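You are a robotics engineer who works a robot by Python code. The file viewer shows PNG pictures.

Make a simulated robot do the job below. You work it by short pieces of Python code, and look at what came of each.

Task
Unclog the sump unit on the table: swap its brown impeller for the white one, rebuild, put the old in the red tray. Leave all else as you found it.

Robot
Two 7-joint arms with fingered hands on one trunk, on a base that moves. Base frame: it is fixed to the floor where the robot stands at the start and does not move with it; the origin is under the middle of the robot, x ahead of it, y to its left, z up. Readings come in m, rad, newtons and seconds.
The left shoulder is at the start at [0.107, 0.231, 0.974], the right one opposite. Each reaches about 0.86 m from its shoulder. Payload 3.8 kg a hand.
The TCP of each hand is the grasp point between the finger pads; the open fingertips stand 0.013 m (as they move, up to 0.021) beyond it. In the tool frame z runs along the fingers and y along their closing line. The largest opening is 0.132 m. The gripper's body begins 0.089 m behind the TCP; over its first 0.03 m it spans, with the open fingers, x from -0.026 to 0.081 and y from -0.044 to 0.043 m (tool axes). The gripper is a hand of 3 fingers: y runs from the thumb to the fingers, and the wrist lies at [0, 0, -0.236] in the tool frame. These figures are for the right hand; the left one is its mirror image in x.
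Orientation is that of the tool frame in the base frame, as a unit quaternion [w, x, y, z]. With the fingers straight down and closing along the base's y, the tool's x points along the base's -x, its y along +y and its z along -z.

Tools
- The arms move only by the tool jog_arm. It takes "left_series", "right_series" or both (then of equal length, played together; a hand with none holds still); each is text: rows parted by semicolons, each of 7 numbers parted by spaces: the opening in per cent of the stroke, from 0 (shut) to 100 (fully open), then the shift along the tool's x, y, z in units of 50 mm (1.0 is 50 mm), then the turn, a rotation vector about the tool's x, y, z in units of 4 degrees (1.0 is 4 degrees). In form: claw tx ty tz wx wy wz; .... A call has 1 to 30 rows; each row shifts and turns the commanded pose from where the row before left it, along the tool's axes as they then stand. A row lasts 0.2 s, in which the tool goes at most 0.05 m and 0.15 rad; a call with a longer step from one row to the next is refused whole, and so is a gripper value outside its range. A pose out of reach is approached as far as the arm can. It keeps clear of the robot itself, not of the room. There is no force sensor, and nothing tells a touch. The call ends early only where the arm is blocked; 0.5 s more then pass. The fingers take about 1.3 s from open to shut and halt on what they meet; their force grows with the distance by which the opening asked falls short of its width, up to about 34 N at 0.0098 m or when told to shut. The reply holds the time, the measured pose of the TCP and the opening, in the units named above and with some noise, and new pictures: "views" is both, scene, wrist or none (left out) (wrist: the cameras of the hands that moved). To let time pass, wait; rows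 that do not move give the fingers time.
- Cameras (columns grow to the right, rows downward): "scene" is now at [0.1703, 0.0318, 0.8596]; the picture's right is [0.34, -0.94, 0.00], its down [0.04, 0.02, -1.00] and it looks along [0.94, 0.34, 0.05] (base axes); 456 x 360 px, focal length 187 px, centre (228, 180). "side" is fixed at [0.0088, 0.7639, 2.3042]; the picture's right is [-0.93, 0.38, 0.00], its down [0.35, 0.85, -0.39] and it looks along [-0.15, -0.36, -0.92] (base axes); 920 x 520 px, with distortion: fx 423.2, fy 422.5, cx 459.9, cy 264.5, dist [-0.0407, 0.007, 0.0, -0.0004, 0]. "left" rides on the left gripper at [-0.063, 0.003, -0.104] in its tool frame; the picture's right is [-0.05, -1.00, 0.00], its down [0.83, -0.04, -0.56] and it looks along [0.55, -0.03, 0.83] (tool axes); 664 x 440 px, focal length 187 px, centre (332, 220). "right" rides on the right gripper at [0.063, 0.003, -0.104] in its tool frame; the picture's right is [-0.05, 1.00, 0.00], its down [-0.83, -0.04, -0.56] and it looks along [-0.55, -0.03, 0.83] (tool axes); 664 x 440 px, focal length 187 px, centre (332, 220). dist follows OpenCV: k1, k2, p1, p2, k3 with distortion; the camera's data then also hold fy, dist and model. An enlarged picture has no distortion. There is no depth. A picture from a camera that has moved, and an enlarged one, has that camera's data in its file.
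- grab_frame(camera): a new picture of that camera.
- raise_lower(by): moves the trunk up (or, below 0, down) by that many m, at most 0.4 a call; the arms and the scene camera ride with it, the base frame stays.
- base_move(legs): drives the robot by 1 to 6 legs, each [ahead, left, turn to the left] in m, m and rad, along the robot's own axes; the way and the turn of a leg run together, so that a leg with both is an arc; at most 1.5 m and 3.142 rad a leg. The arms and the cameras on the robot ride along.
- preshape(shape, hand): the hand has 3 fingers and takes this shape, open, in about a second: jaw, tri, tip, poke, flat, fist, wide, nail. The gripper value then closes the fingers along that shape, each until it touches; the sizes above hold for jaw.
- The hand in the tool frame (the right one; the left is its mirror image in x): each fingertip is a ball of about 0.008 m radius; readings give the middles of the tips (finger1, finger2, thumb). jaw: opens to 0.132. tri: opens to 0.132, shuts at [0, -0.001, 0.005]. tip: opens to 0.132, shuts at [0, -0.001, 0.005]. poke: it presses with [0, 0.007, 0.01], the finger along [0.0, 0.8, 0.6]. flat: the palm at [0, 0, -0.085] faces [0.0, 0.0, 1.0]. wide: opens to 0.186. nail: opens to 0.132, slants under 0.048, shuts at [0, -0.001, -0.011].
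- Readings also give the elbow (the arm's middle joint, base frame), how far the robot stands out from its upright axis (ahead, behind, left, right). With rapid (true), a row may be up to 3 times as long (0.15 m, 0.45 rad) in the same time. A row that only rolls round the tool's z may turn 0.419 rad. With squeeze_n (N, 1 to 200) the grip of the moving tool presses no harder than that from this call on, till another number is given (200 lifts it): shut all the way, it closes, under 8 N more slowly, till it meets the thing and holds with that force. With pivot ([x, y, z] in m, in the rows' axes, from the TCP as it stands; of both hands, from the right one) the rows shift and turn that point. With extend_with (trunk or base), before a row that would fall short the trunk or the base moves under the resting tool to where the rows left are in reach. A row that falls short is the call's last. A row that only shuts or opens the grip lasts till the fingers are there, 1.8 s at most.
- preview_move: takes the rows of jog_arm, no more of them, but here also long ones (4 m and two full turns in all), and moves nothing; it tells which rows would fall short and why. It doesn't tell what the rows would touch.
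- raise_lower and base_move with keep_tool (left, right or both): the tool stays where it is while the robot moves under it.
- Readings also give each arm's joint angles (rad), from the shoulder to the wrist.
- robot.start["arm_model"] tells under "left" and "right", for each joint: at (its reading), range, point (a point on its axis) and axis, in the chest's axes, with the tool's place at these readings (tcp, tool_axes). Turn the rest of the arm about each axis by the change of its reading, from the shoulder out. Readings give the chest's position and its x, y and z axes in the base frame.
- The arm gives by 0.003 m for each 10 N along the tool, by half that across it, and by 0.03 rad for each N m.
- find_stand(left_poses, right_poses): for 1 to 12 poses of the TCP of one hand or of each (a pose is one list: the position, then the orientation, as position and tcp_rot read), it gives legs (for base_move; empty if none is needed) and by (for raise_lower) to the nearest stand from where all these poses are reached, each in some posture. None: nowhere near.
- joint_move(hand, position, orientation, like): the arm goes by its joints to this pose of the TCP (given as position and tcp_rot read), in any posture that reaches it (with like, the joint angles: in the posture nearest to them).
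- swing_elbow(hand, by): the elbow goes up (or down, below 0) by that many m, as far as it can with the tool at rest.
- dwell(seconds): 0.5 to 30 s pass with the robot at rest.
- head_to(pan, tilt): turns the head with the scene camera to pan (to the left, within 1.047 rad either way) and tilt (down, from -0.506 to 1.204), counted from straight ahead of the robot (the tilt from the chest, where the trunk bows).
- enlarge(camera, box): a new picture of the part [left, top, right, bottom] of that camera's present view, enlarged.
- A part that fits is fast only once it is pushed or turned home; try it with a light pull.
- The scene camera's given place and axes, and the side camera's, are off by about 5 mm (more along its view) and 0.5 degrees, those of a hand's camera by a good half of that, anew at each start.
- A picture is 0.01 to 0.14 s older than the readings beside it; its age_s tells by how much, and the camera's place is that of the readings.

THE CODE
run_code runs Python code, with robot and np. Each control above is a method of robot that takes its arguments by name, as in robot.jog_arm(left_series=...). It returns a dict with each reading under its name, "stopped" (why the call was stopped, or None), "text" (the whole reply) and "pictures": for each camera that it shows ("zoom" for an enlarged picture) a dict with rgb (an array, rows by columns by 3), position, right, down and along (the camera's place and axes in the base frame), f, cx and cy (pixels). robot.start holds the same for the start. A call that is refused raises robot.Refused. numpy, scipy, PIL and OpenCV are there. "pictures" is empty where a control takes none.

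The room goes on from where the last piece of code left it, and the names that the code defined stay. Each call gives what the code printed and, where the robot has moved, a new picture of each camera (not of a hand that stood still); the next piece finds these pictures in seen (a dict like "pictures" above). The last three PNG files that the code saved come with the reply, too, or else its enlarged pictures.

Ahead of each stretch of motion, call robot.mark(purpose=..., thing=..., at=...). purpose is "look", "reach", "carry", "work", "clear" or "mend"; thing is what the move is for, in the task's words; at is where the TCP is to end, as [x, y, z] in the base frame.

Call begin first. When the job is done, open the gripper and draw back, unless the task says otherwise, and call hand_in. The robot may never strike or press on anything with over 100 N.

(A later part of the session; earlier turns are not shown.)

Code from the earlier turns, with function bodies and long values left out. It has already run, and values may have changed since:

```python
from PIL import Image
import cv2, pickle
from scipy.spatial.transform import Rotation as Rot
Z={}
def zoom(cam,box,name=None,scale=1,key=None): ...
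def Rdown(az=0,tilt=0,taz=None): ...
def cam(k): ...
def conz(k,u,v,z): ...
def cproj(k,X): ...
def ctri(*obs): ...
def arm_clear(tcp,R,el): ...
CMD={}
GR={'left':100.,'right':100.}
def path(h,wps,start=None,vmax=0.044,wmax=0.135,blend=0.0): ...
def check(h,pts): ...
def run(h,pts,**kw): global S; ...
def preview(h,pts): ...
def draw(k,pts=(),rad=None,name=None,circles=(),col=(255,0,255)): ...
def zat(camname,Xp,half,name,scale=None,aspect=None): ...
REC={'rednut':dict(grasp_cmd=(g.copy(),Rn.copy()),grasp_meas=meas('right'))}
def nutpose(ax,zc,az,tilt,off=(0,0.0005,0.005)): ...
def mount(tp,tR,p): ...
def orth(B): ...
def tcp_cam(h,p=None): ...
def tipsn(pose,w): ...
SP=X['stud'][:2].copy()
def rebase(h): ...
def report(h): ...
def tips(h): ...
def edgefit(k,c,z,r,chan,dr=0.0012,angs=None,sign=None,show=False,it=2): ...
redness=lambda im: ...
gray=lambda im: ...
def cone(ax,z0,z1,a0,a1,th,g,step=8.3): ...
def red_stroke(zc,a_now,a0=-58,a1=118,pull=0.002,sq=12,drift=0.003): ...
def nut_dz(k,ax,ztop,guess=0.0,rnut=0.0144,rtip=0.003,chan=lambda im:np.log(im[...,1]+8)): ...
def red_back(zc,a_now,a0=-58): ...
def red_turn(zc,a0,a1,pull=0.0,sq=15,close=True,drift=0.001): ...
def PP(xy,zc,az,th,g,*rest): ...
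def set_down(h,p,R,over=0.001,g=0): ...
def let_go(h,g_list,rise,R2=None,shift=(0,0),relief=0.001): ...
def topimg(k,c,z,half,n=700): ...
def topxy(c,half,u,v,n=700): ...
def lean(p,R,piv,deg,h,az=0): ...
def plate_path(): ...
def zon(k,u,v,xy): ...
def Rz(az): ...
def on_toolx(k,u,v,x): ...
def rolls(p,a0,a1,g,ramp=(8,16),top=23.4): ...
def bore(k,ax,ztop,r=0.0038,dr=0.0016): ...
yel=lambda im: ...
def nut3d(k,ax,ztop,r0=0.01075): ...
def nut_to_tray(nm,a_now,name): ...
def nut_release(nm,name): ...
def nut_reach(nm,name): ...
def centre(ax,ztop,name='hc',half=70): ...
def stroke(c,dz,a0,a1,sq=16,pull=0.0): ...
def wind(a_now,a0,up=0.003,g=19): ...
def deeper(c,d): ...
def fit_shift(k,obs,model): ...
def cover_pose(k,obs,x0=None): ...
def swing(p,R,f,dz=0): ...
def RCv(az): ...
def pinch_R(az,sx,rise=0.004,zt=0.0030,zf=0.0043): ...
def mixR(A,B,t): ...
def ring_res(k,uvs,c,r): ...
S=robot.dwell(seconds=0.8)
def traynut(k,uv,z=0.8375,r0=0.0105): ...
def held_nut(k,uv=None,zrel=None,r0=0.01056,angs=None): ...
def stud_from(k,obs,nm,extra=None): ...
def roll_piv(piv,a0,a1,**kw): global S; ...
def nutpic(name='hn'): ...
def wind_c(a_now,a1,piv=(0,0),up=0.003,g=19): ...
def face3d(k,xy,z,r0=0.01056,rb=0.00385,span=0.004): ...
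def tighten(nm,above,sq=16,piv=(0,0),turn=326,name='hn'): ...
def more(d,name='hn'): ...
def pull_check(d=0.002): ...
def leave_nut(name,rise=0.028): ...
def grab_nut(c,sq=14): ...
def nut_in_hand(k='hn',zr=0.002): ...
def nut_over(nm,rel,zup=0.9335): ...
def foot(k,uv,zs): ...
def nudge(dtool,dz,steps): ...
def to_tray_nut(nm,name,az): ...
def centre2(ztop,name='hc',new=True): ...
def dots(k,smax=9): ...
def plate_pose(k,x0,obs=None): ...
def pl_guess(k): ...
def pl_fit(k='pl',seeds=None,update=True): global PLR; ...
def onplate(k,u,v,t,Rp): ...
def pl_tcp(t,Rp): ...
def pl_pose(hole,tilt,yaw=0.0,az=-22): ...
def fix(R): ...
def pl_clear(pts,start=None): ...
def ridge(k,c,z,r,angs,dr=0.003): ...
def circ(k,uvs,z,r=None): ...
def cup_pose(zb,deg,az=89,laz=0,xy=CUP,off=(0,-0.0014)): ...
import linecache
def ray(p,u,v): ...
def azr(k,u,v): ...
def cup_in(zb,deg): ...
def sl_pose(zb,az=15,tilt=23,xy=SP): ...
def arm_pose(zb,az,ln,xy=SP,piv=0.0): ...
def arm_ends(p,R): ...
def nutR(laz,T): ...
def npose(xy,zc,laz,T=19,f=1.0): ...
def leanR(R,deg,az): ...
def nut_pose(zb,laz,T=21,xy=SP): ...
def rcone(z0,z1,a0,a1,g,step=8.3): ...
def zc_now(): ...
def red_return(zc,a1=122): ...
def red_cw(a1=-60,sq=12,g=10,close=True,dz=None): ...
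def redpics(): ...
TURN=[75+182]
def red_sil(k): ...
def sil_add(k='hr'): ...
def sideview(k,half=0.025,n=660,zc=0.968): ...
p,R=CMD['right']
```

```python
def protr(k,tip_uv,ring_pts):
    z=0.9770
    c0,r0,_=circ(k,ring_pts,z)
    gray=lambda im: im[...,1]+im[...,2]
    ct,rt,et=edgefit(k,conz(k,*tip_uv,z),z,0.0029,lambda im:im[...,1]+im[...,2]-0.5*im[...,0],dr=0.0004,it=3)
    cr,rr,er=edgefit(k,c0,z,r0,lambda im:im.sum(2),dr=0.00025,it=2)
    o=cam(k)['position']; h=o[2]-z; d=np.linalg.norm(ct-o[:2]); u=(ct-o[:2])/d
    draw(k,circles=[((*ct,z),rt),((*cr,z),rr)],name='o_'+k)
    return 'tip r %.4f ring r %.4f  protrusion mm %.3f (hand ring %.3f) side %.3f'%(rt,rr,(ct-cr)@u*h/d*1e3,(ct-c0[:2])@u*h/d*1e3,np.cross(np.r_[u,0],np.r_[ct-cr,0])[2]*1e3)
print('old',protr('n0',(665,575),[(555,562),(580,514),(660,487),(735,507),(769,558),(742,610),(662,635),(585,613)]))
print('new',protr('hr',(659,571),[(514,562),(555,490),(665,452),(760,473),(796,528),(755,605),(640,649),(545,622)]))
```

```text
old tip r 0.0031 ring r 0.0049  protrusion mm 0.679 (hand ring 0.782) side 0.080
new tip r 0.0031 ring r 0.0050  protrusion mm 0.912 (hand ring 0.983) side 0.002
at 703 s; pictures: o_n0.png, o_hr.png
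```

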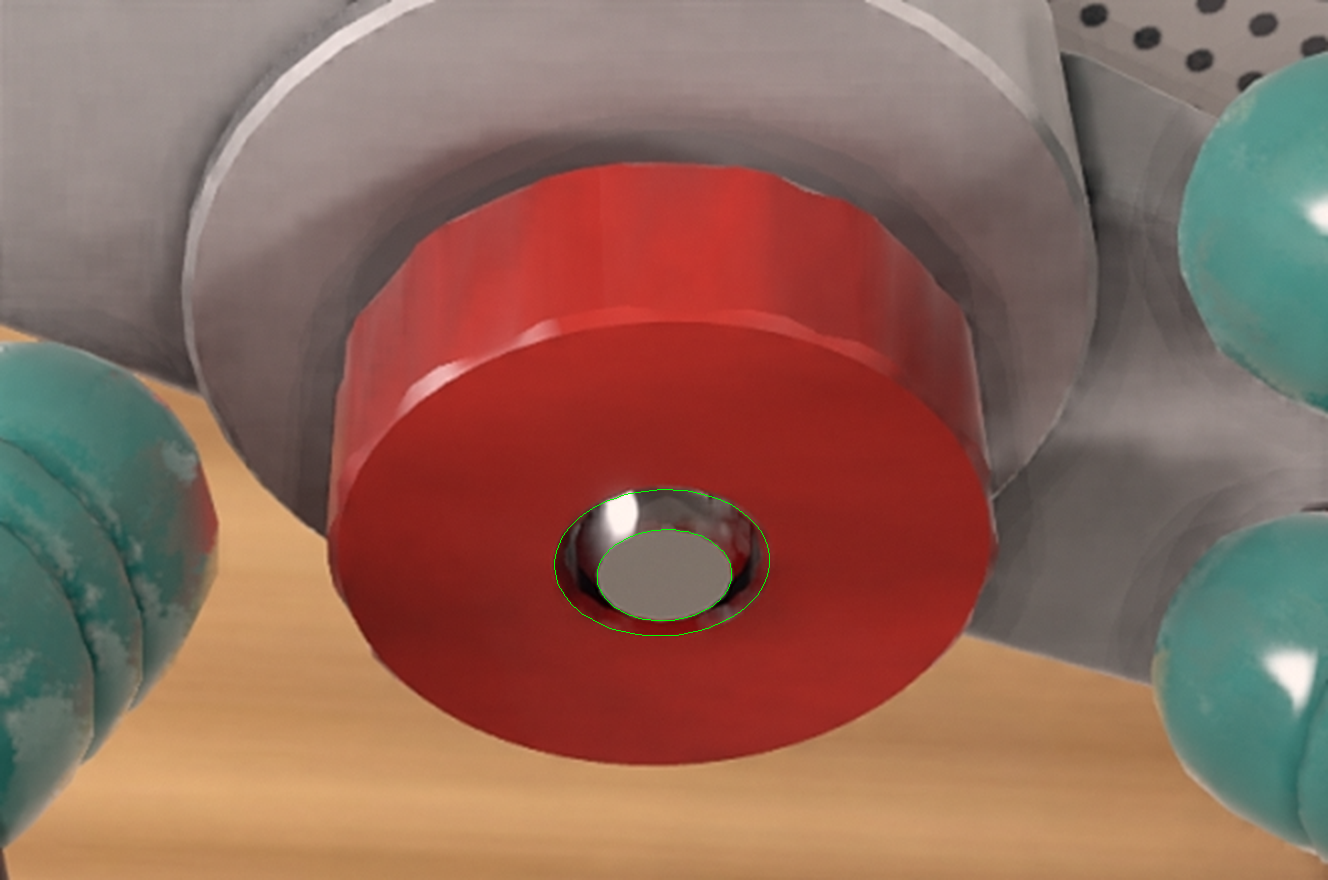

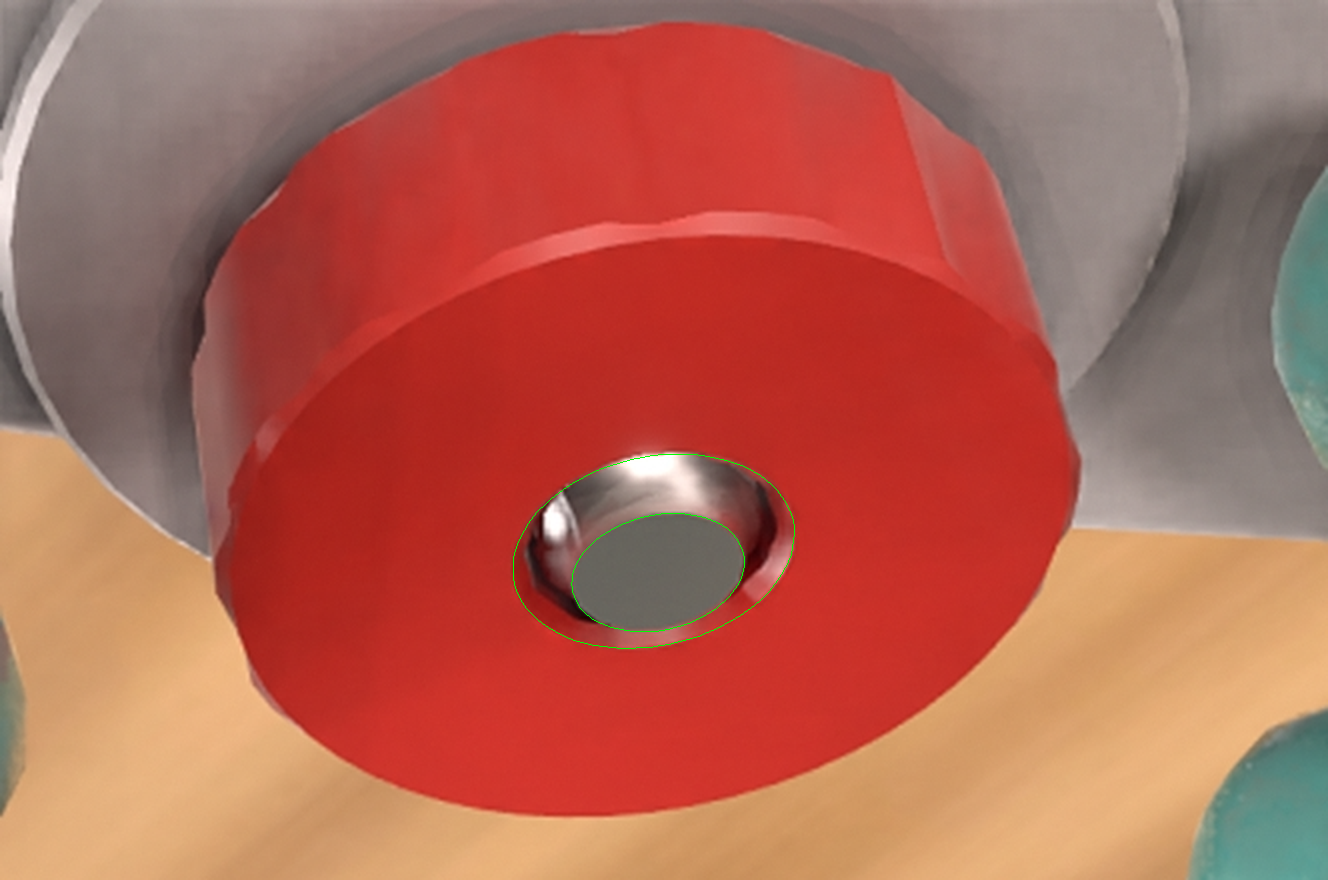

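```python
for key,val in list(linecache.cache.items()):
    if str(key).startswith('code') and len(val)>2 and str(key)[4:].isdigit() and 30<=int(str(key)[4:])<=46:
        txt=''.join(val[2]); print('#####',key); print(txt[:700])
for k in ['r4','r5','r6','r7','r8','h7','h8','h9','h10','s3','s4','n1','t1']:
    print(k,Z[k]['cam'],round(Z[k]['f']),np.round(Z[k]['position'],3),np.round(cproj(k,np.array([*SP[:2],0.977]))))
```

```text
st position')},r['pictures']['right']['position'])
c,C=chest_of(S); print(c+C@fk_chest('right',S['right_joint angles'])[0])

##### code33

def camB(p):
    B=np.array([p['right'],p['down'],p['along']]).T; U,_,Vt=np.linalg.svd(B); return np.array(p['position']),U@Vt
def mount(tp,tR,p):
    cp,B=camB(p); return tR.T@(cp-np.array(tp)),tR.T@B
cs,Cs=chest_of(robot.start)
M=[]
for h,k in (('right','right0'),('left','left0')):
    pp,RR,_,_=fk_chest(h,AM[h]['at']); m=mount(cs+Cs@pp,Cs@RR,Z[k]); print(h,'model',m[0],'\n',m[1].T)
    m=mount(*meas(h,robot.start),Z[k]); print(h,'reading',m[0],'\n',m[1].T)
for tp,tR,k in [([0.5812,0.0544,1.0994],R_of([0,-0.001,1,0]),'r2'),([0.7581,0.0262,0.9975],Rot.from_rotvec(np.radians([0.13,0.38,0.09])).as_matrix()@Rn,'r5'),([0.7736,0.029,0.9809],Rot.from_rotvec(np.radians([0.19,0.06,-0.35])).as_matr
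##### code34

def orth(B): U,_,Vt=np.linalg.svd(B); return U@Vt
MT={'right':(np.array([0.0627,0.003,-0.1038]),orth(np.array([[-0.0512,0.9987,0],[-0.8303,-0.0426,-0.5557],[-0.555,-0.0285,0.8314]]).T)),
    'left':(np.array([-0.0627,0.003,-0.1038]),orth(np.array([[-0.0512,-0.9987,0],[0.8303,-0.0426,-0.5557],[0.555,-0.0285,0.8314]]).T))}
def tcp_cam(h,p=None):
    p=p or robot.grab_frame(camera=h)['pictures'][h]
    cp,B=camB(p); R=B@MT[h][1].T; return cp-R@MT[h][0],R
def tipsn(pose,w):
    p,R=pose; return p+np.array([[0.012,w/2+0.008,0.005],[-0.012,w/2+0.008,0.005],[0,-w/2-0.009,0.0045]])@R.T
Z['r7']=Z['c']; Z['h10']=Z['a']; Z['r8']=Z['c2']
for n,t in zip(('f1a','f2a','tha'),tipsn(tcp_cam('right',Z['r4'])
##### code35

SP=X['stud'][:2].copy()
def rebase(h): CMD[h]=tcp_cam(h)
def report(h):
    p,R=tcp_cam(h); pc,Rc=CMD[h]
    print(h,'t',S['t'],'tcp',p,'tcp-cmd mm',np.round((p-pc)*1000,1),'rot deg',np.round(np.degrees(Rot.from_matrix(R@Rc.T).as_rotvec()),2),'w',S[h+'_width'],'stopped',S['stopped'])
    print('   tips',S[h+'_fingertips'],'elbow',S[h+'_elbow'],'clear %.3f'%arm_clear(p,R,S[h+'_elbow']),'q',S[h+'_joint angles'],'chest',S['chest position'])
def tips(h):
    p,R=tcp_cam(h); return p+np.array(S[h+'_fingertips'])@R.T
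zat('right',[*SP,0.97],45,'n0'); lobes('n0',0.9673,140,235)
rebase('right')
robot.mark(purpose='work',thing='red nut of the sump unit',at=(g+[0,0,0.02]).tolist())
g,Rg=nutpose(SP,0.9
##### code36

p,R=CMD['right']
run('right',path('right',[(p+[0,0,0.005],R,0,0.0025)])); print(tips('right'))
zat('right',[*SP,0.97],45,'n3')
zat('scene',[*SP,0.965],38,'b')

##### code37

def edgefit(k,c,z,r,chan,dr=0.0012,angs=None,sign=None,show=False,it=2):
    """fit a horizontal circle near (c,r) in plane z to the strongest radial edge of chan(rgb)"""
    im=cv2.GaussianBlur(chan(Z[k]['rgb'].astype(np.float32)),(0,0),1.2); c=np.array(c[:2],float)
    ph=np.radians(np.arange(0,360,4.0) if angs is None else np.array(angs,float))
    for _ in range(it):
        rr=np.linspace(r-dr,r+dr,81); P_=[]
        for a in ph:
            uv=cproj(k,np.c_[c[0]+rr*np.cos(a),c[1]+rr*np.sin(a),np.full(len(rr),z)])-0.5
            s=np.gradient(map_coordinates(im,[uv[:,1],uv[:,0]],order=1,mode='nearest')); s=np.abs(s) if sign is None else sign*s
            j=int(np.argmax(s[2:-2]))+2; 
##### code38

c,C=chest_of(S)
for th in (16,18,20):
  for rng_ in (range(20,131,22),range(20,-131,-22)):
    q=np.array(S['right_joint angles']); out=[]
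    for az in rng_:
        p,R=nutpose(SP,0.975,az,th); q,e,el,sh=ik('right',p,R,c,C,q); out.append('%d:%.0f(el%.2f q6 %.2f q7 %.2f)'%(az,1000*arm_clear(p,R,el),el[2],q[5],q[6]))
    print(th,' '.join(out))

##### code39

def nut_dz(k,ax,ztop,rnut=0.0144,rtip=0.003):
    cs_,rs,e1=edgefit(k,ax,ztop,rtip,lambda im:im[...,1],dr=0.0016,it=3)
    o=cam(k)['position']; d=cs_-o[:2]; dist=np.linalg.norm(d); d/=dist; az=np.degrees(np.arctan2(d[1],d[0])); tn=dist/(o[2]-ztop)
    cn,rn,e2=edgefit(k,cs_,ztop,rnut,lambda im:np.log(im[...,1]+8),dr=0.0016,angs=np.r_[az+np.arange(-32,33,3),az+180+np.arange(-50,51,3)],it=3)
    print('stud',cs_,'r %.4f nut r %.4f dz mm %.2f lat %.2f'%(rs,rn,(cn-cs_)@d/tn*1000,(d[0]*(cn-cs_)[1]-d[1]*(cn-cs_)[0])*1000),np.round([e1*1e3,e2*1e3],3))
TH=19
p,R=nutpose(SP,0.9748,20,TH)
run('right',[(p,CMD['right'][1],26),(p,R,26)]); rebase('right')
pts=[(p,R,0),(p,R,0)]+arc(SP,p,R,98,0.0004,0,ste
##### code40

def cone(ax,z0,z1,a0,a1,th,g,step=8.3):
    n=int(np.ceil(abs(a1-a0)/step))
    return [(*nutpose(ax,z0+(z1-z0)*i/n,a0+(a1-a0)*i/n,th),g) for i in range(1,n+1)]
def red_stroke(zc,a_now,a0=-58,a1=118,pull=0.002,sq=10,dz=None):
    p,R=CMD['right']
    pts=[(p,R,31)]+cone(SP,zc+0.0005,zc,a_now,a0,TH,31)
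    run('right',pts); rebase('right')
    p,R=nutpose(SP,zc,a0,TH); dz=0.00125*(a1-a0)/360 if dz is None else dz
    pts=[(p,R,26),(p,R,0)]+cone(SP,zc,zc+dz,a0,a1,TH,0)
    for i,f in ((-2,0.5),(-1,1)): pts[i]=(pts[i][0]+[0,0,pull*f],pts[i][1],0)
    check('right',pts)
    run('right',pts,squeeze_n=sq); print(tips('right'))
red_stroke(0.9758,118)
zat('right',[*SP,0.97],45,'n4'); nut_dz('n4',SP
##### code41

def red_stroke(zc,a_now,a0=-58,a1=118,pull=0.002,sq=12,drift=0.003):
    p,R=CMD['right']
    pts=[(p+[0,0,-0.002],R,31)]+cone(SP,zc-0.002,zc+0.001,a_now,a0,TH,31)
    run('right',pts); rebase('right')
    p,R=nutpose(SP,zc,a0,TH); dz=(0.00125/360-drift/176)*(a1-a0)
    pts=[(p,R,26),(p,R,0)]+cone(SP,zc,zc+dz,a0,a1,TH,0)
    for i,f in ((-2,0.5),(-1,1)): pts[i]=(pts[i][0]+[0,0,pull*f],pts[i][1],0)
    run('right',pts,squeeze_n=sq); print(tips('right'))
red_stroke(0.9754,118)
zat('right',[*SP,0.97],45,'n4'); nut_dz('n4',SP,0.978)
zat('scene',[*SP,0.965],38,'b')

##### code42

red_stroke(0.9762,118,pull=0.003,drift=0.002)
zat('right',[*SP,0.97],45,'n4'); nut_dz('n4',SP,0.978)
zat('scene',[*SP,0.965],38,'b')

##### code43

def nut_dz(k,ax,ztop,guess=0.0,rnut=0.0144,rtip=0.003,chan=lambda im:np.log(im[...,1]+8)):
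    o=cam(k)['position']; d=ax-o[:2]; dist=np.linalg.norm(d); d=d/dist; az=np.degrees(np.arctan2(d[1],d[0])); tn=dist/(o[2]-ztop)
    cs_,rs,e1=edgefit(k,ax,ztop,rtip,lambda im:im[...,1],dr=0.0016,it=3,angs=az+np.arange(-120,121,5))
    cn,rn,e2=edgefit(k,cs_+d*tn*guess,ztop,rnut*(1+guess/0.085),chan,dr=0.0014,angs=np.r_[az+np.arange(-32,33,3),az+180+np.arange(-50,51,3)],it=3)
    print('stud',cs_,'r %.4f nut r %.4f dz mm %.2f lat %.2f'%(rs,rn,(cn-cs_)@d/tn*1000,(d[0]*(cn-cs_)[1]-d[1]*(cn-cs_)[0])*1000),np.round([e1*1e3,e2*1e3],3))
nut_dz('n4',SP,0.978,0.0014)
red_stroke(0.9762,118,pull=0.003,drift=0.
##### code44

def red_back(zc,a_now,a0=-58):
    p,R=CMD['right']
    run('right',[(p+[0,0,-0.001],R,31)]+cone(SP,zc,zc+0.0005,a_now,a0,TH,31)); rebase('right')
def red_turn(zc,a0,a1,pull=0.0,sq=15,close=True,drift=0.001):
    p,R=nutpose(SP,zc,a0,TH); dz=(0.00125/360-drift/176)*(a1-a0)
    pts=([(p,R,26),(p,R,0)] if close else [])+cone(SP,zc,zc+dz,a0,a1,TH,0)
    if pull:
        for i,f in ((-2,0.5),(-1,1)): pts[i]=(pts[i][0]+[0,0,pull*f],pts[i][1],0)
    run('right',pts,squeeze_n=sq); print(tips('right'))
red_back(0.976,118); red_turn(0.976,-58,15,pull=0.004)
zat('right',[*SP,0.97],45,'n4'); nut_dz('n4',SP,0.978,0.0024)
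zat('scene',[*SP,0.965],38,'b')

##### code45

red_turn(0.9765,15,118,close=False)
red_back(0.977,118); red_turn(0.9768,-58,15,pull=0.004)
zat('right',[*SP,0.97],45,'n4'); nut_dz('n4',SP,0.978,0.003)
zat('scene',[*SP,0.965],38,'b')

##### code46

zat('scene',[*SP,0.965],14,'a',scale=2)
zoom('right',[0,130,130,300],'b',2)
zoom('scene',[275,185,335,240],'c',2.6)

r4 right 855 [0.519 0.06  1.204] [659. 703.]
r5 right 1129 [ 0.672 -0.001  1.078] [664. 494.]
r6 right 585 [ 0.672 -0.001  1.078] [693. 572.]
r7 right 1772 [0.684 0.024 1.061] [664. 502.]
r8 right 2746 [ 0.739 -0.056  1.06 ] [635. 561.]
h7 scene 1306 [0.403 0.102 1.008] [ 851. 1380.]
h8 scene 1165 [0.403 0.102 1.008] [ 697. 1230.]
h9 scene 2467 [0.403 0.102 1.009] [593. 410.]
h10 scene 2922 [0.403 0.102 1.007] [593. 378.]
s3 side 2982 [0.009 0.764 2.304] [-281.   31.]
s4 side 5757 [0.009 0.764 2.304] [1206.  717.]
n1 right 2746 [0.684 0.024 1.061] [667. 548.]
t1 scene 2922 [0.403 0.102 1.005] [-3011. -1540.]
at 703 s; pictures: none, as the robot has not moved
```

```python
Z['rw']=dict(robot.grab_frame(camera='right')['pictures']['right'],cam='right')
A_,B_=conz('rw',14,144,0.962),conz('rw',486,198,0.962); H0=np.degrees(np.arctan2(*(B_-A_)[[1,0]])); print('arm heading',H0,A_,B_)
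OFF=np.array([0.0,-0.0013,0.0045])   # the reading stands this far off the command here
def strad(h,r,z,T=10):
    u=np.array([np.cos(np.radians(h)),np.sin(np.radians(h))]); p_,R_=nutpose(np.array([0.7748,0.0308])-r*u,z,h,T); return p_-OFF,R_
p,R=CMD['right']; pa,Ra=strad(H0,0.0,0.979,19)
pts=[]
n=9
for i in range(1,n+1):
    t=i/n; s=max(0,(t-0.6)/0.4); pb=strad(H0,0.022*s*s,0.979,19)[0]
    pts.append((p+(pb-p)*t,mixR(R,Ra,t),32+4*min(1,2*t)))
pts+=[(*strad(H0,0.05,0.977,16),36),(*strad(H0,0.076,0.970,13),35),(*strad(H0,0.087,0.960,10),33),(*strad(H0,0.090,0.9565,10),29)]
sweep=[(*strad(H0+(71.5-H0)*f,0.090,0.9565,10),29) for f in (0.06,0.18,0.34,0.50,0.66,0.80,0.91,0.975,1.0)]
check('right',pts+sweep)
prev=(p,R)
for q_ in pts+sweep:
    w_=q_[2]*0.00132; T_=q_[0]+OFF+np.array([[0.012,w_/2+0.008,0.005],[-0.012,w_/2+0.008,0.005],[0,-w_/2-0.009,0.004]])@q_[1].T
    d=T_[:,:2]-[0.7748,0.0308]; nrm=np.array([-np.sin(np.radians(H0)),np.cos(np.radians(H0))])
    print('r',np.round(np.linalg.norm(d,axis=1),3),'side',np.round(d@nrm,3),'z',np.round(T_[:,2],3),'step %.3f %.3f'%(np.linalg.norm(q_[0]-prev[0]),np.linalg.norm(Rot.from_matrix(prev[1].T@q_[1]).as_rotvec())),'shelf %.3f'%arm_clear(q_[0]+OFF,q_[1],S['right_elbow'])); prev=q_
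```

```text
arm heading 25.91377425216212 [ 0.6383 -0.0326  0.962 ] [0.9073 0.0981 0.962 ]
rows 22 shelf clearance 0.024 at row 21 ik err 0.0001 q [ 1.93  1.29 -1.29  1.75  1.83 -1.44 -1.9 ] elbow [ 0.53  -0.311  1.173]
r [0.03  0.033 0.032] side [ 0.019 -0.002 -0.018] z [0.977 0.985 0.975] step 0.001 0.139 shelf 0.026
r [0.03  0.033 0.033] side [ 0.022  0.003 -0.022] z [0.976 0.985 0.976] step 0.001 0.139 shelf 0.028
r [0.03  0.033 0.034] side [ 0.025  0.008 -0.025] z [0.976 0.985 0.976] step 0.001 0.139 shelf 0.028
r [0.031 0.033 0.034] side [ 0.028  0.013 -0.028] z [0.976 0.984 0.977] step 0.001 0.139 shelf 0.028
r [0.031 0.033 0.035] side [ 0.03   0.018 -0.03 ] z [0.976 0.984 0.978] step 0.001 0.139 shelf 0.027
r [0.032 0.032 0.035] side [ 0.032  0.022 -0.032] z [0.975 0.984 0.978] step 0.001 0.139 shelf 0.027
r [0.032 0.031 0.035] side [ 0.032  0.026 -0.033] z [0.975 0.983 0.979] step 0.003 0.139 shelf 0.027
r [0.036 0.029 0.037] side [ 0.032  0.029 -0.033] z [0.975 0.983 0.979] step 0.007 0.139 shelf 0.028
r [0.046 0.033 0.04 ] side [ 0.031  0.031 -0.033] z [0.975 0.983 0.98 ] step 0.012 0.139 shelf 0.031
r [0.069 0.05  0.06 ] side [ 0.031  0.031 -0.033] z [0.974 0.98  0.978] step 0.028 0.052 shelf 0.042
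r [0.093 0.071 0.083] side [ 0.031  0.031 -0.033] z [0.967 0.973 0.971] step 0.027 0.052 shelf 0.052
r [0.103 0.081 0.093] side [ 0.029  0.029 -0.031] z [0.958 0.962 0.961] step 0.015 0.052 shelf 0.057
r [0.105 0.083 0.095] side [ 0.027  0.027 -0.029] z [0.954 0.959 0.957] step 0.005 0.000 shelf 0.061
r [0.105 0.083 0.095] side [ 0.022  0.023 -0.033] z [0.954 0.959 0.957] step 0.004 0.048 shelf 0.059
r [0.105 0.083 0.095] side [ 0.012  0.015 -0.041] z [0.954 0.959 0.957] step 0.009 0.095 shelf 0.054
r [0.105 0.083 0.095] side [-0.002  0.005 -0.052] z [0.954 0.959 0.957] step 0.012 0.127 shelf 0.046
r [0.105 0.083 0.095] side [-0.015 -0.006 -0.061] z [0.954 0.959 0.957] step 0.012 0.127 shelf 0.037
r [0.105 0.083 0.095] side [-0.028 -0.016 -0.07 ] z [0.954 0.959 0.957] step 0.012 0.127 shelf 0.029
r [0.105 0.083 0.095] side [-0.039 -0.025 -0.077] z [0.954 0.959 0.957] step 0.010 0.111 shelf 0.023
r [0.105 0.083 0.095] side [-0.047 -0.032 -0.081] z [0.954 0.959 0.957] step 0.008 0.088 shelf 0.020
r [0.105 0.083 0.095] side [-0.052 -0.036 -0.084] z [0.954 0.959 0.957] step 0.005 0.052 shelf 0.019
r [0.105 0.083 0.095] side [-0.054 -0.037 -0.084] z [0.954 0.959 0.957] step 0.002 0.020 shelf 0.019
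at 703 s; pictures: none, as the robot has not moved
```

```python
robot.mark(purpose="mend",thing="spray arm of the sump unit",at=(sweep[-1][0]+OFF).tolist())
run('right',pts+sweep); print(tips('right'))
Z['rw']=dict(robot.grab_frame(camera='right')['pictures']['right'],cam='right')
zat('scene',[*SP[:2],0.955],90,'sc')
```

```text
right t 707.4 tcp [ 0.7445 -0.0578  0.9605] tcp-cmd mm [-2.  -3.5  3.6] rot deg [ 0.23 -0.32 -0.47] w 0.0373 stopped None
   tips [[0.0117, 0.0271, 0.0057], [-0.0122, 0.0267, 0.0055], [0.0009, -0.0285, 0.0036]] elbow [0.5267, -0.3139, 1.1723] clear 0.021 q [1.911, 1.295, -1.265, 1.768, 1.82, -1.443, -1.894] chest [0.2513, 0.1401, 1.104]
[[ 0.7155 -0.0589  0.9527]
 [ 0.7235 -0.0368  0.9572]
 [ 0.7714 -0.0673  0.9569]]
at 707 s; pictures: scene, right, side, sc.png
```

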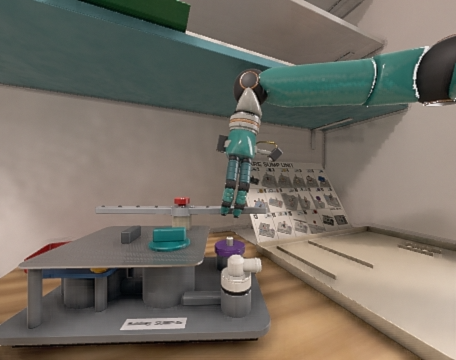

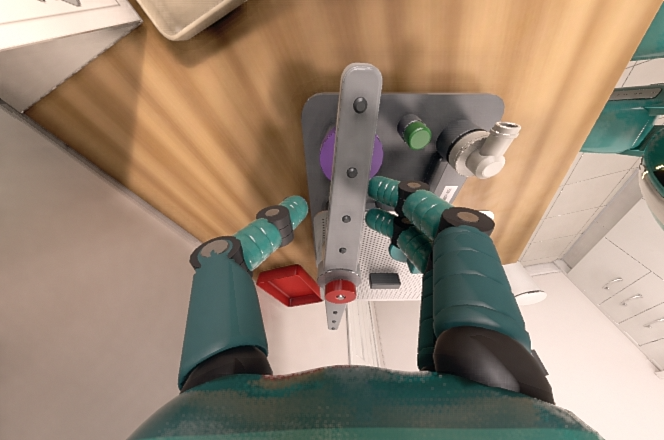

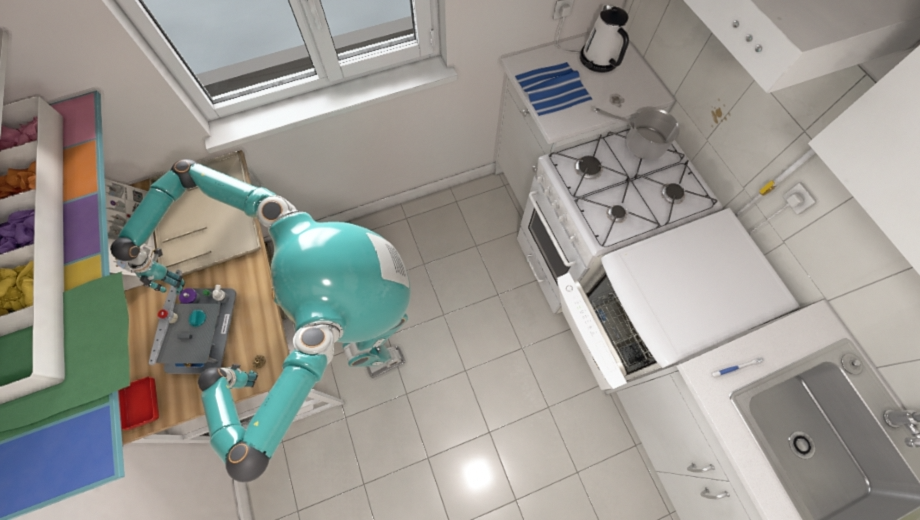

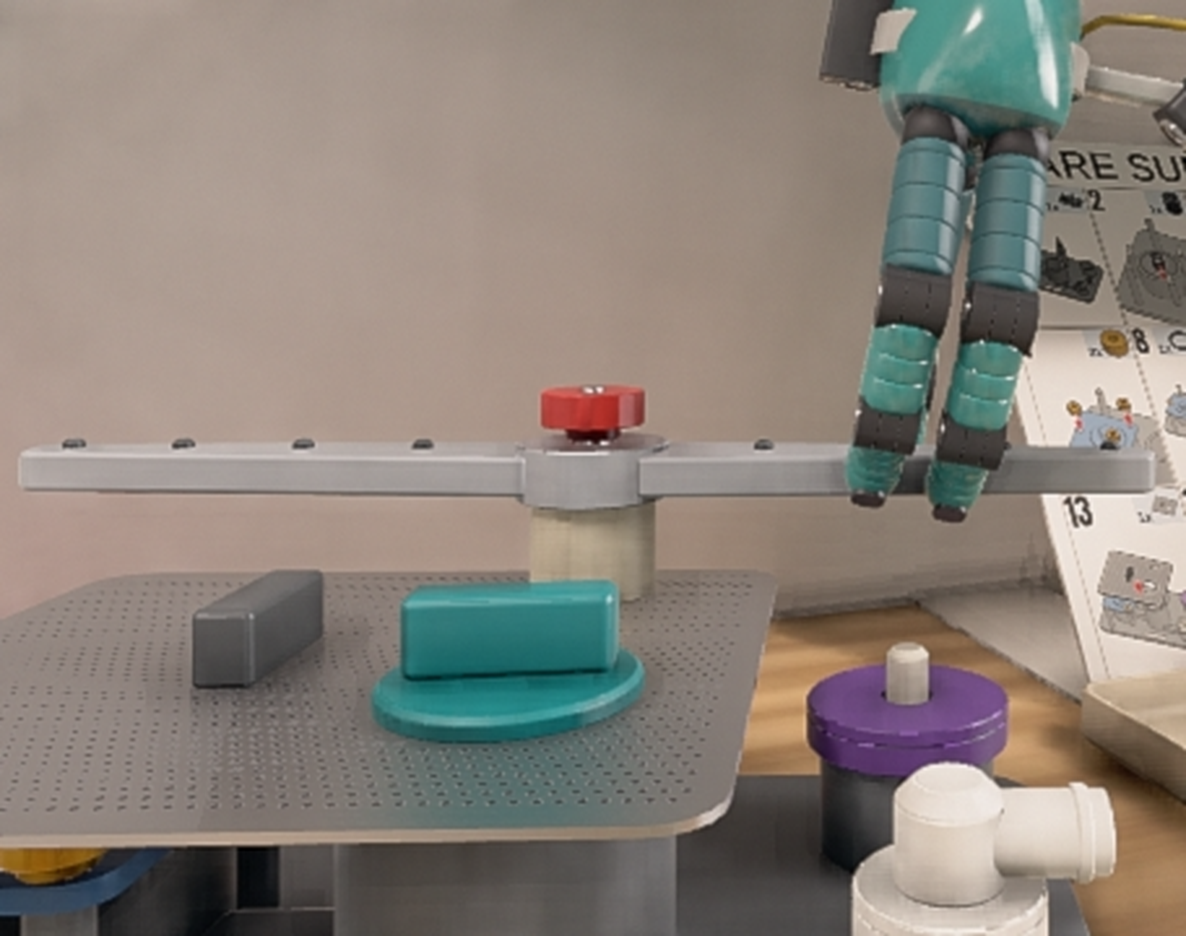

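```python
A_,B_=conz('rw',360,103,0.962),conz('rw',333,321,0.962); print('arm heading',np.degrees(np.arctan2(*(B_-A_)[[1,0]])))
p_=robot.grab_frame(camera='left')['pictures']['left']; Z['lw']=dict(p_,cam='left'); Image.fromarray(p_['rgb']).resize((1328,880),Image.LANCZOS).save('lw.png')
zat('left',[0.55,0.265,0.83],90,'li')
zoom('side',[100,330,290,437],'sd',1.4)
print(tcp_cam('left'),S['left_joint angles'],S['left_elbow'],S['left_fingertips'])
print(REC['imp'] if not any(isinstance(v,dict) for v in REC['imp'].values()) else list(REC['imp']))
```

```text
arm heading 66.06810364491733
(array([0.5897, 0.3041, 0.8818]), array([[-0.6557, -0.755 ,  0.0041],
       [-0.737 ,  0.639 , -0.2202],
       [ 0.1636, -0.1475, -0.9754]])) [2.271, 1.428, -1.932, 2.356, -1.393, 0.937, 0.545] [0.4855, 0.6126, 1.2289] [[-0.0117, 0.0098, 0.0051], [0.0126, 0.0093, 0.0043], [0.0005, -0.011, 0.004]]
{'R': array([[-0.6552, -0.7554,  0.0106],
       [-0.7369,  0.6421,  0.2116],
       [-0.1667,  0.1308, -0.9773]]), 'up8': (array([0.7412, 0.1591, 0.9016]), array([[-0.656 , -0.7547,  0.0061],
       [-0.7375,  0.6428,  0.2071],
       [-0.1602,  0.1313, -0.9783]]))}
at 707 s; pictures: lw.png, li.png, sd.png
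```

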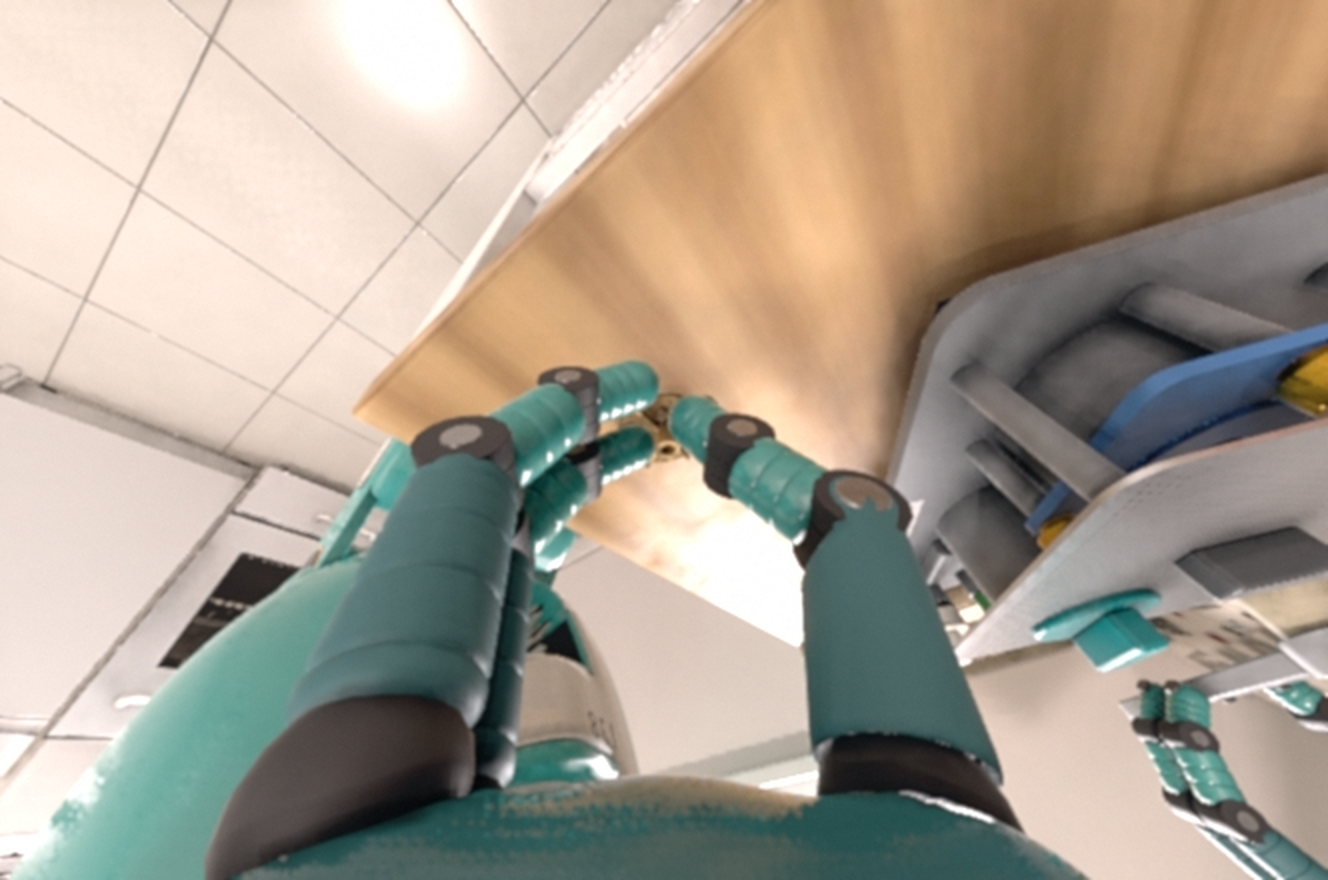

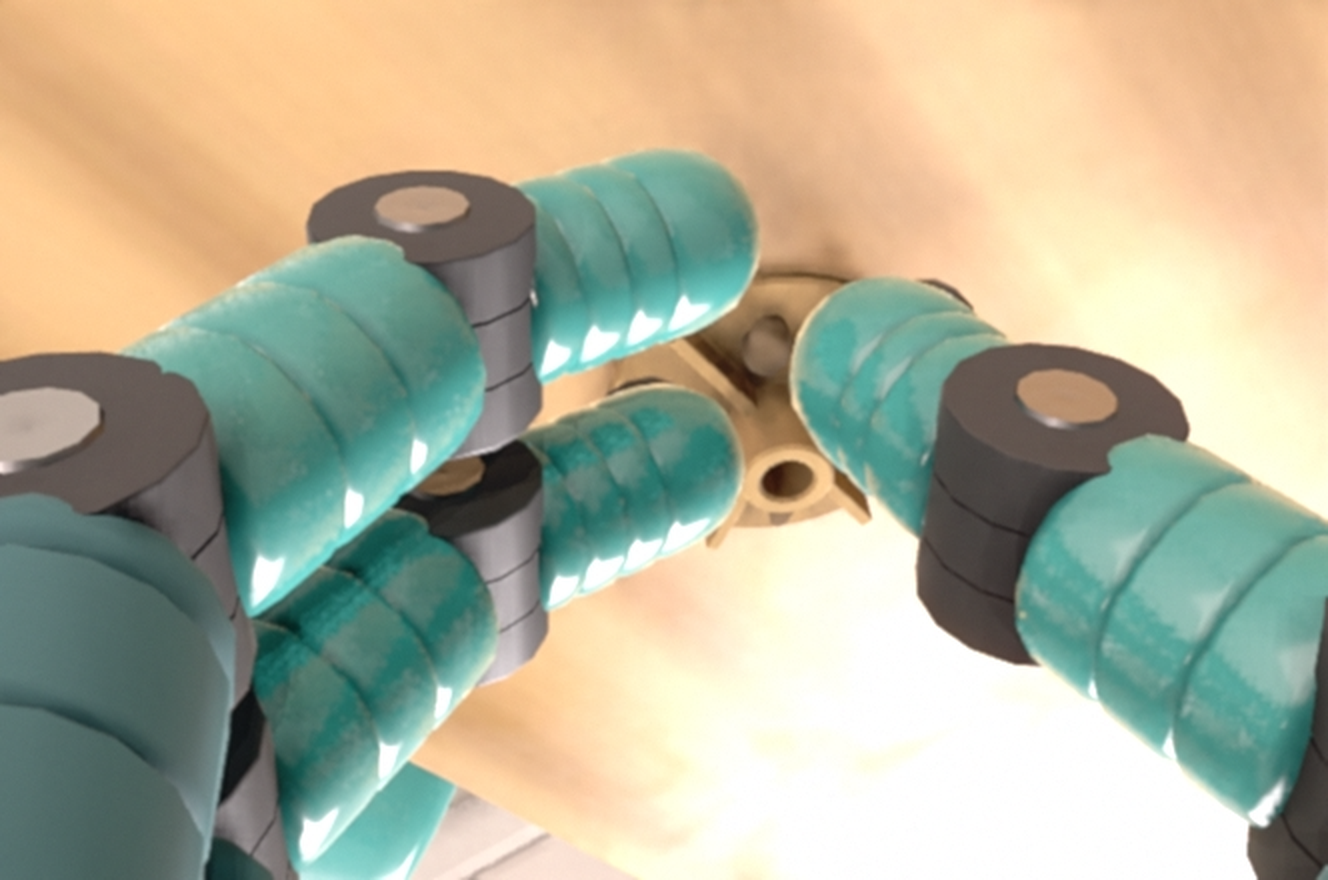

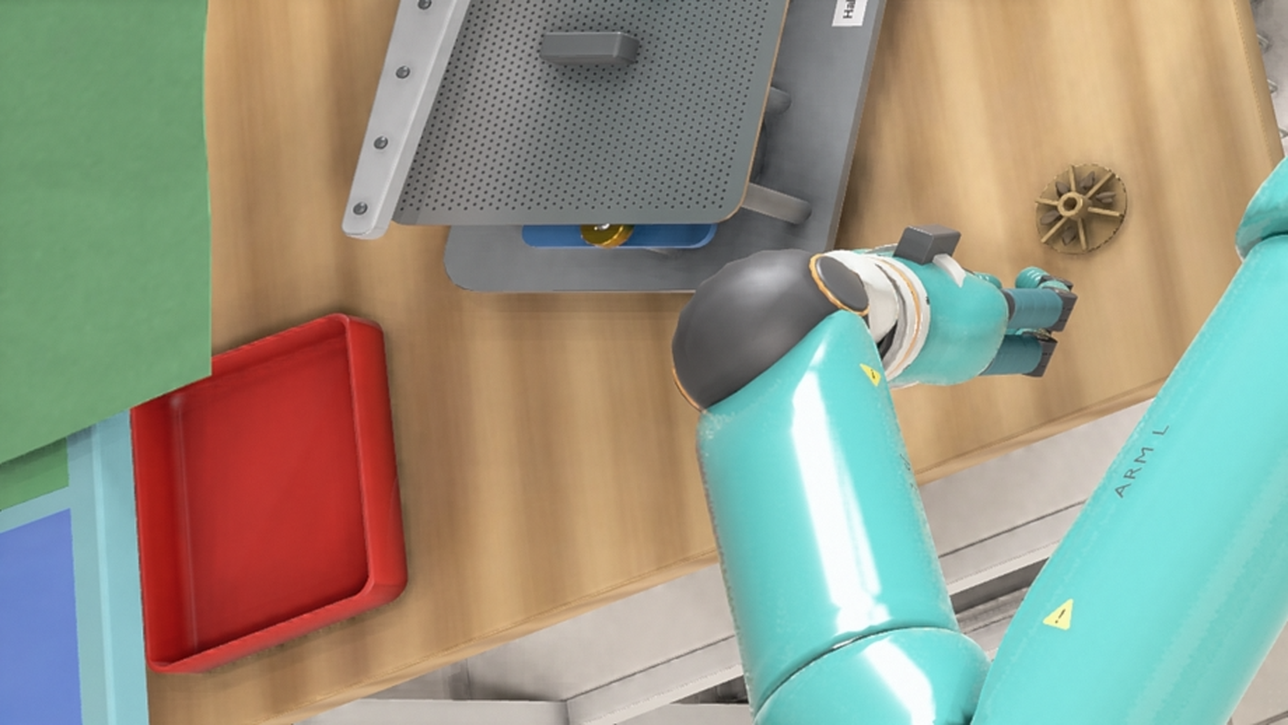

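```python
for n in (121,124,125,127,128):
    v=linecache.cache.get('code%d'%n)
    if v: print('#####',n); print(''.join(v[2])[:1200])
TAB=0.819
print('hub top tri',ctri(('li',787,480),('sd',1072,205)))
for z in (0.838,0.840,0.842): print(z,conz('li',787,480,z),conz('sd',1072,205,z))
print('disc',circ('sd',[(1035,210),(1048,180),(1085,163),(1118,177),(1127,205),(1112,240),(1078,254),(1047,240)],TAB+0.002))
hb=conz('sd',1072,205,0.835)
for uv in [(1071,167),(1113,174),(1122,214),(1085,251),(1041,242),(1037,200)]:
    v=conz('sd',*uv,0.832)-conz('sd',1075,206,0.832); print('vane az %.0f r %.4f'%(np.degrees(np.arctan2(v[1],v[0])),np.linalg.norm(v)))
for uv in [(345,316),(371,585),(152,665),(132,410)]: print('tray rim',conz('sd',*uv,0.85))
for uv in [(384,330),(407,588)]: print('tray foot',conz('sd',*uv,0.82))
```

```text
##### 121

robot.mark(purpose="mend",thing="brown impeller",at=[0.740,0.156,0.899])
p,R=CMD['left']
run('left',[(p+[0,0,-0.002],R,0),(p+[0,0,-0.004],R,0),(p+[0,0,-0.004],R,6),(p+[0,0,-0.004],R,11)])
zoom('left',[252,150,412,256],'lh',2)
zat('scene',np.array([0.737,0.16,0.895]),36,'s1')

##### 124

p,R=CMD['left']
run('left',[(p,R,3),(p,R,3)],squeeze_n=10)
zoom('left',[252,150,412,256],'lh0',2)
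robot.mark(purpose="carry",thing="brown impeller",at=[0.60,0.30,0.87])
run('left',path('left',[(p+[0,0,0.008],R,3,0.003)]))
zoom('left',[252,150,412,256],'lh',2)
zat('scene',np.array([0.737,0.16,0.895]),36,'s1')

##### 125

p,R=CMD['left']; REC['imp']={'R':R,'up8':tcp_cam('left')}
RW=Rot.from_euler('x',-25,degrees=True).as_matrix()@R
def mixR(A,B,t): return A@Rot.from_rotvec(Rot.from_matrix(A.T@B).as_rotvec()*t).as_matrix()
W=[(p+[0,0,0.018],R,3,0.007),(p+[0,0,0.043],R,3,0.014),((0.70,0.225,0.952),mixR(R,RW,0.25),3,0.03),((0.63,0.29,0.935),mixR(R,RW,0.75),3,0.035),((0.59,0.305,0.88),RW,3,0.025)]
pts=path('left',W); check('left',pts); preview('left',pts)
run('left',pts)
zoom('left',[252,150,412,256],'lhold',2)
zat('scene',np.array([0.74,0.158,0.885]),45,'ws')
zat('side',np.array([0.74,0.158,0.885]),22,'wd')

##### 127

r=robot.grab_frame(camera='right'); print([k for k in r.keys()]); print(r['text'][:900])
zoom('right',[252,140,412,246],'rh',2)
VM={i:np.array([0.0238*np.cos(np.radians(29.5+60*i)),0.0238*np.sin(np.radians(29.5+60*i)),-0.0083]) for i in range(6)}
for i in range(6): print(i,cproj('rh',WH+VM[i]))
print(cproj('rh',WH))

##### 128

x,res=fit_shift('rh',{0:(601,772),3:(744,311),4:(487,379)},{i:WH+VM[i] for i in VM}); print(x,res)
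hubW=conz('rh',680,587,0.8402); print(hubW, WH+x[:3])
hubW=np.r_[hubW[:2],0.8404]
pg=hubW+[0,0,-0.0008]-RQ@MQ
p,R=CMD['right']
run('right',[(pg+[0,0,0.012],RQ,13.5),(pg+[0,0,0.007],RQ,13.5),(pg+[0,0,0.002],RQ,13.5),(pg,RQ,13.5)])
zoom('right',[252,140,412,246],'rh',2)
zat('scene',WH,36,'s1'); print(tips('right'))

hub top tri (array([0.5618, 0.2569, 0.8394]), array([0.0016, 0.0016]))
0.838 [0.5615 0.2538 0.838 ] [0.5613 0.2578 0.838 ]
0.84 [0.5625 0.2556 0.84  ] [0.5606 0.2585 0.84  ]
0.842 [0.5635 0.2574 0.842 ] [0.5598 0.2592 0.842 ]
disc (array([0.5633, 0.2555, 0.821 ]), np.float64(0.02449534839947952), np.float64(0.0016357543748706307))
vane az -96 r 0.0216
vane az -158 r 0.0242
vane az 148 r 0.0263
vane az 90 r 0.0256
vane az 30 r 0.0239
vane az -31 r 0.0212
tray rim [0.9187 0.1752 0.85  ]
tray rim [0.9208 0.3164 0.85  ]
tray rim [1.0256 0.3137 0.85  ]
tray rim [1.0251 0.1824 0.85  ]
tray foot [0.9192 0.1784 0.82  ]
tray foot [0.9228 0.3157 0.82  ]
at 707 s; pictures: none, as the robot has not moved
```

```python
p,R=CMD['right']; u_=np.array([np.cos(np.radians(68)),np.sin(np.radians(68)),0])
ex=[(p+[-0.001,0,0.002]-0.002*u_,R,36),(p+[-0.002,0,0.008]-0.012*u_,leanR(R,4,-20),40),(p+[-0.003,0,0.017]-0.030*u_,leanR(R,10,-20),42),(p+[-0.012,0,0.029]-0.055*u_,leanR(R,15,-20),45)]
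GR0=GR['right']; GR['right']=45
ex+=path('right',[(np.array([0.665,-0.16,1.005]),Rdown(55,18,35),60,0.036),(np.array([0.585,-0.29,1.01]),Rdown(30,8),80,0.04)],start=ex[-1][:2]); GR['right']=GR0
check('right',ex)
for q_ in ex[:6]:
    w_=q_[2]*0.00132; T_=q_[0]+OFF+np.array([[0.012,w_/2+0.008,0.005],[-0.012,w_/2+0.008,0.005],[0,-w_/2-0.009,0.004]])@q_[1].T
    d=T_[:,:2]-[0.7748,0.0308]; nrm=np.array([-np.sin(np.radians(66)),np.cos(np.radians(66))])
    print('r',np.round(np.linalg.norm(d,axis=1),3),'side',np.round(d@nrm,3),'z',np.round(T_[:,2],3),'shelf %.3f'%arm_clear(q_[0]+OFF,q_[1],S['right_elbow']))
preview('right',ex)
TL=np.array([0,-0.0128,0.0030]); FL=np.array([0.012,0.0128,0.0045]); ML=np.array([0.0054,0.0005,0.00375])
def hubR(laz,T):
    u=(FL-TL)/np.linalg.norm(FL-TL); zt=np.array([0,0,1.]); zt=zt-u*(zt@u); zt/=np.linalg.norm(zt)
    return Rdown(laz,T)@np.c_[np.cross(u,zt),u,zt].T
def hpose(xy,z,laz,T=23): R=hubR(laz,T); return np.r_[xy[:2],z]-R@ML,R
IMP=np.array([0.5624,0.2557]); pg,Rg=hpose(IMP,0.837,90)
pl,Rl=CMD['left']
app=path('left',[(pg+[0.004,0.008,0.040],mixR(Rl,Rg,0.8),16,0.03),(pg+[0,0,0.020],Rg,16,0.014)])
check('left',app); preview('left',app)
print('plate corners',conz('sd',395,222,0.9195),conz('sd',738,218,0.9195),'arm end',conz('sd',362,235,0.9595),'base',conz('sd',447,285,0.84),conz('sd',825,285,0.84))
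```

```text
rows 11 shelf clearance 0.022 at row 1 ik err 0.0000 q [ 1.86  2.16 -1.25  2.1   1.98 -1.49 -1.68] elbow [ 0.274 -0.401  1.215]
r [0.109 0.087 0.098] side [ 0.022  0.024 -0.041] z [0.956 0.961 0.959] shelf 0.017
r [0.12  0.098 0.108] side [ 0.025  0.027 -0.043] z [0.96  0.964 0.968] shelf 0.018
r [0.138 0.116 0.125] side [ 0.025  0.028 -0.044] z [0.965 0.969 0.981] shelf 0.033
r [0.168 0.146 0.151] side [ 0.033  0.037 -0.038] z [0.974 0.978 0.997] shelf 0.061
r [0.19  0.167 0.176] side [ 0.046  0.047 -0.035] z [0.981 0.986 1.002] shelf 0.070
r [0.211 0.188 0.203] side [ 0.058  0.056 -0.03 ] z [0.988 0.994 1.007] shelf 0.081
every row is in reach
right fingertips at the last pose, as now bent (base frame): [[0.559, -0.273, 1.005], [0.58, -0.262, 1.01], [0.597, -0.315, 1.009]]
rows 7 shelf clearance 0.066 at row 6 ik err 0.0001 q [ 2.39  0.71 -1.96  2.13 -1.26  1.32  1.25] elbow [0.588 0.409 1.254]
every row is in reach
left fingertips at the last pose, as now bent (base frame): [[0.562, 0.274, 0.864], [0.552, 0.254, 0.856], [0.576, 0.255, 0.856]]
plate corners [0.847  0.1652 0.9195] [0.6872 0.2286 0.9195] arm end [0.8383 0.1829 0.9595] base [0.8736 0.1751 0.84  ] [0.6894 0.2507 0.84  ]
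at 707 s; pictures: scene, side
```

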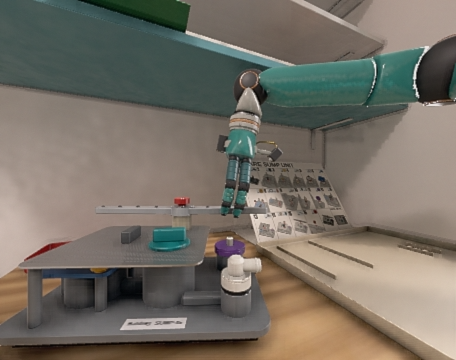

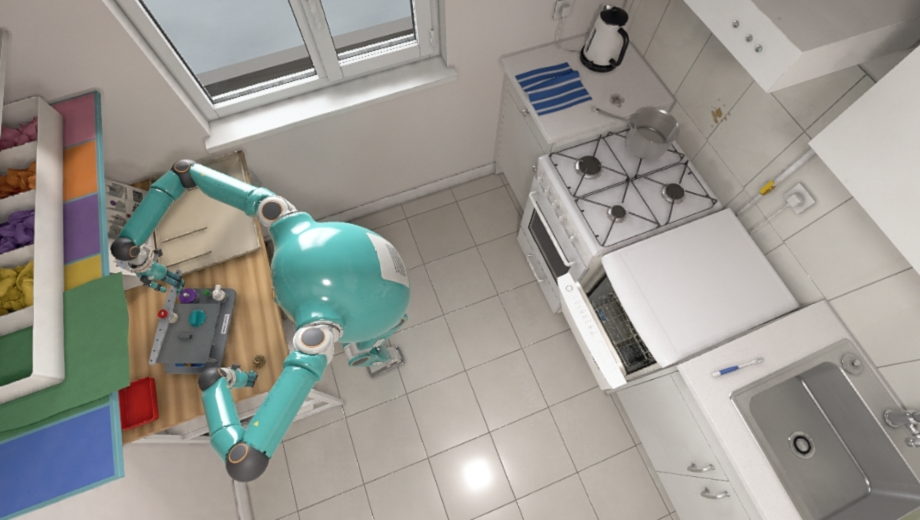

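```python
robot.mark(purpose="clear",thing="spray arm of the sump unit",at=ex[-1][0].tolist())
run('right',ex)
robot.mark(purpose="reach",thing="brown impeller",at=pg.tolist())
run('left',app); print(tips('left'))
zat('left',[*IMP,0.835],70,'li'); zat('side',[*IMP,0.835],30,'sd')
```

```text
right t 710.1 tcp [ 0.582  -0.2904  1.0131] tcp-cmd mm [-3.  -0.4  3.1] rot deg [ 0.29 -0.37 -0.52] w 0.1043 stopped None
   tips [[0.0121, 0.0596, 0.0051], [-0.0122, 0.0607, 0.0055], [-0.0001, -0.0618, 0.0054]] elbow [0.2708, -0.4009, 1.2175] clear 0.144 q [1.878, 2.171, -1.274, 2.11, 1.979, -1.492, -1.679] chest [0.2511, 0.1409, 1.1052]
left t 711.9 tcp [0.5647 0.2559 0.8622] tcp-cmd mm [-0.7 -2.7  0.1] rot deg [-0.11  0.01 -0.13] w 0.0215 stopped None
   tips [[-0.0122, 0.02, 0.0049], [0.012, 0.0193, 0.0045], [-0.0006, -0.0196, 0.004]] elbow [0.5873, 0.4112, 1.2547] clear 0.067 q [2.402, 0.714, -1.957, 2.131, -1.253, 1.318, 1.248] chest [0.2515, 0.1402, 1.1023]
[[0.5516 0.2756 0.8659]
 [0.5419 0.2548 0.8581]
 [0.5824 0.2506 0.8546]]
at 712 s; pictures: scene, right, left, side, li.png, sd.png
```

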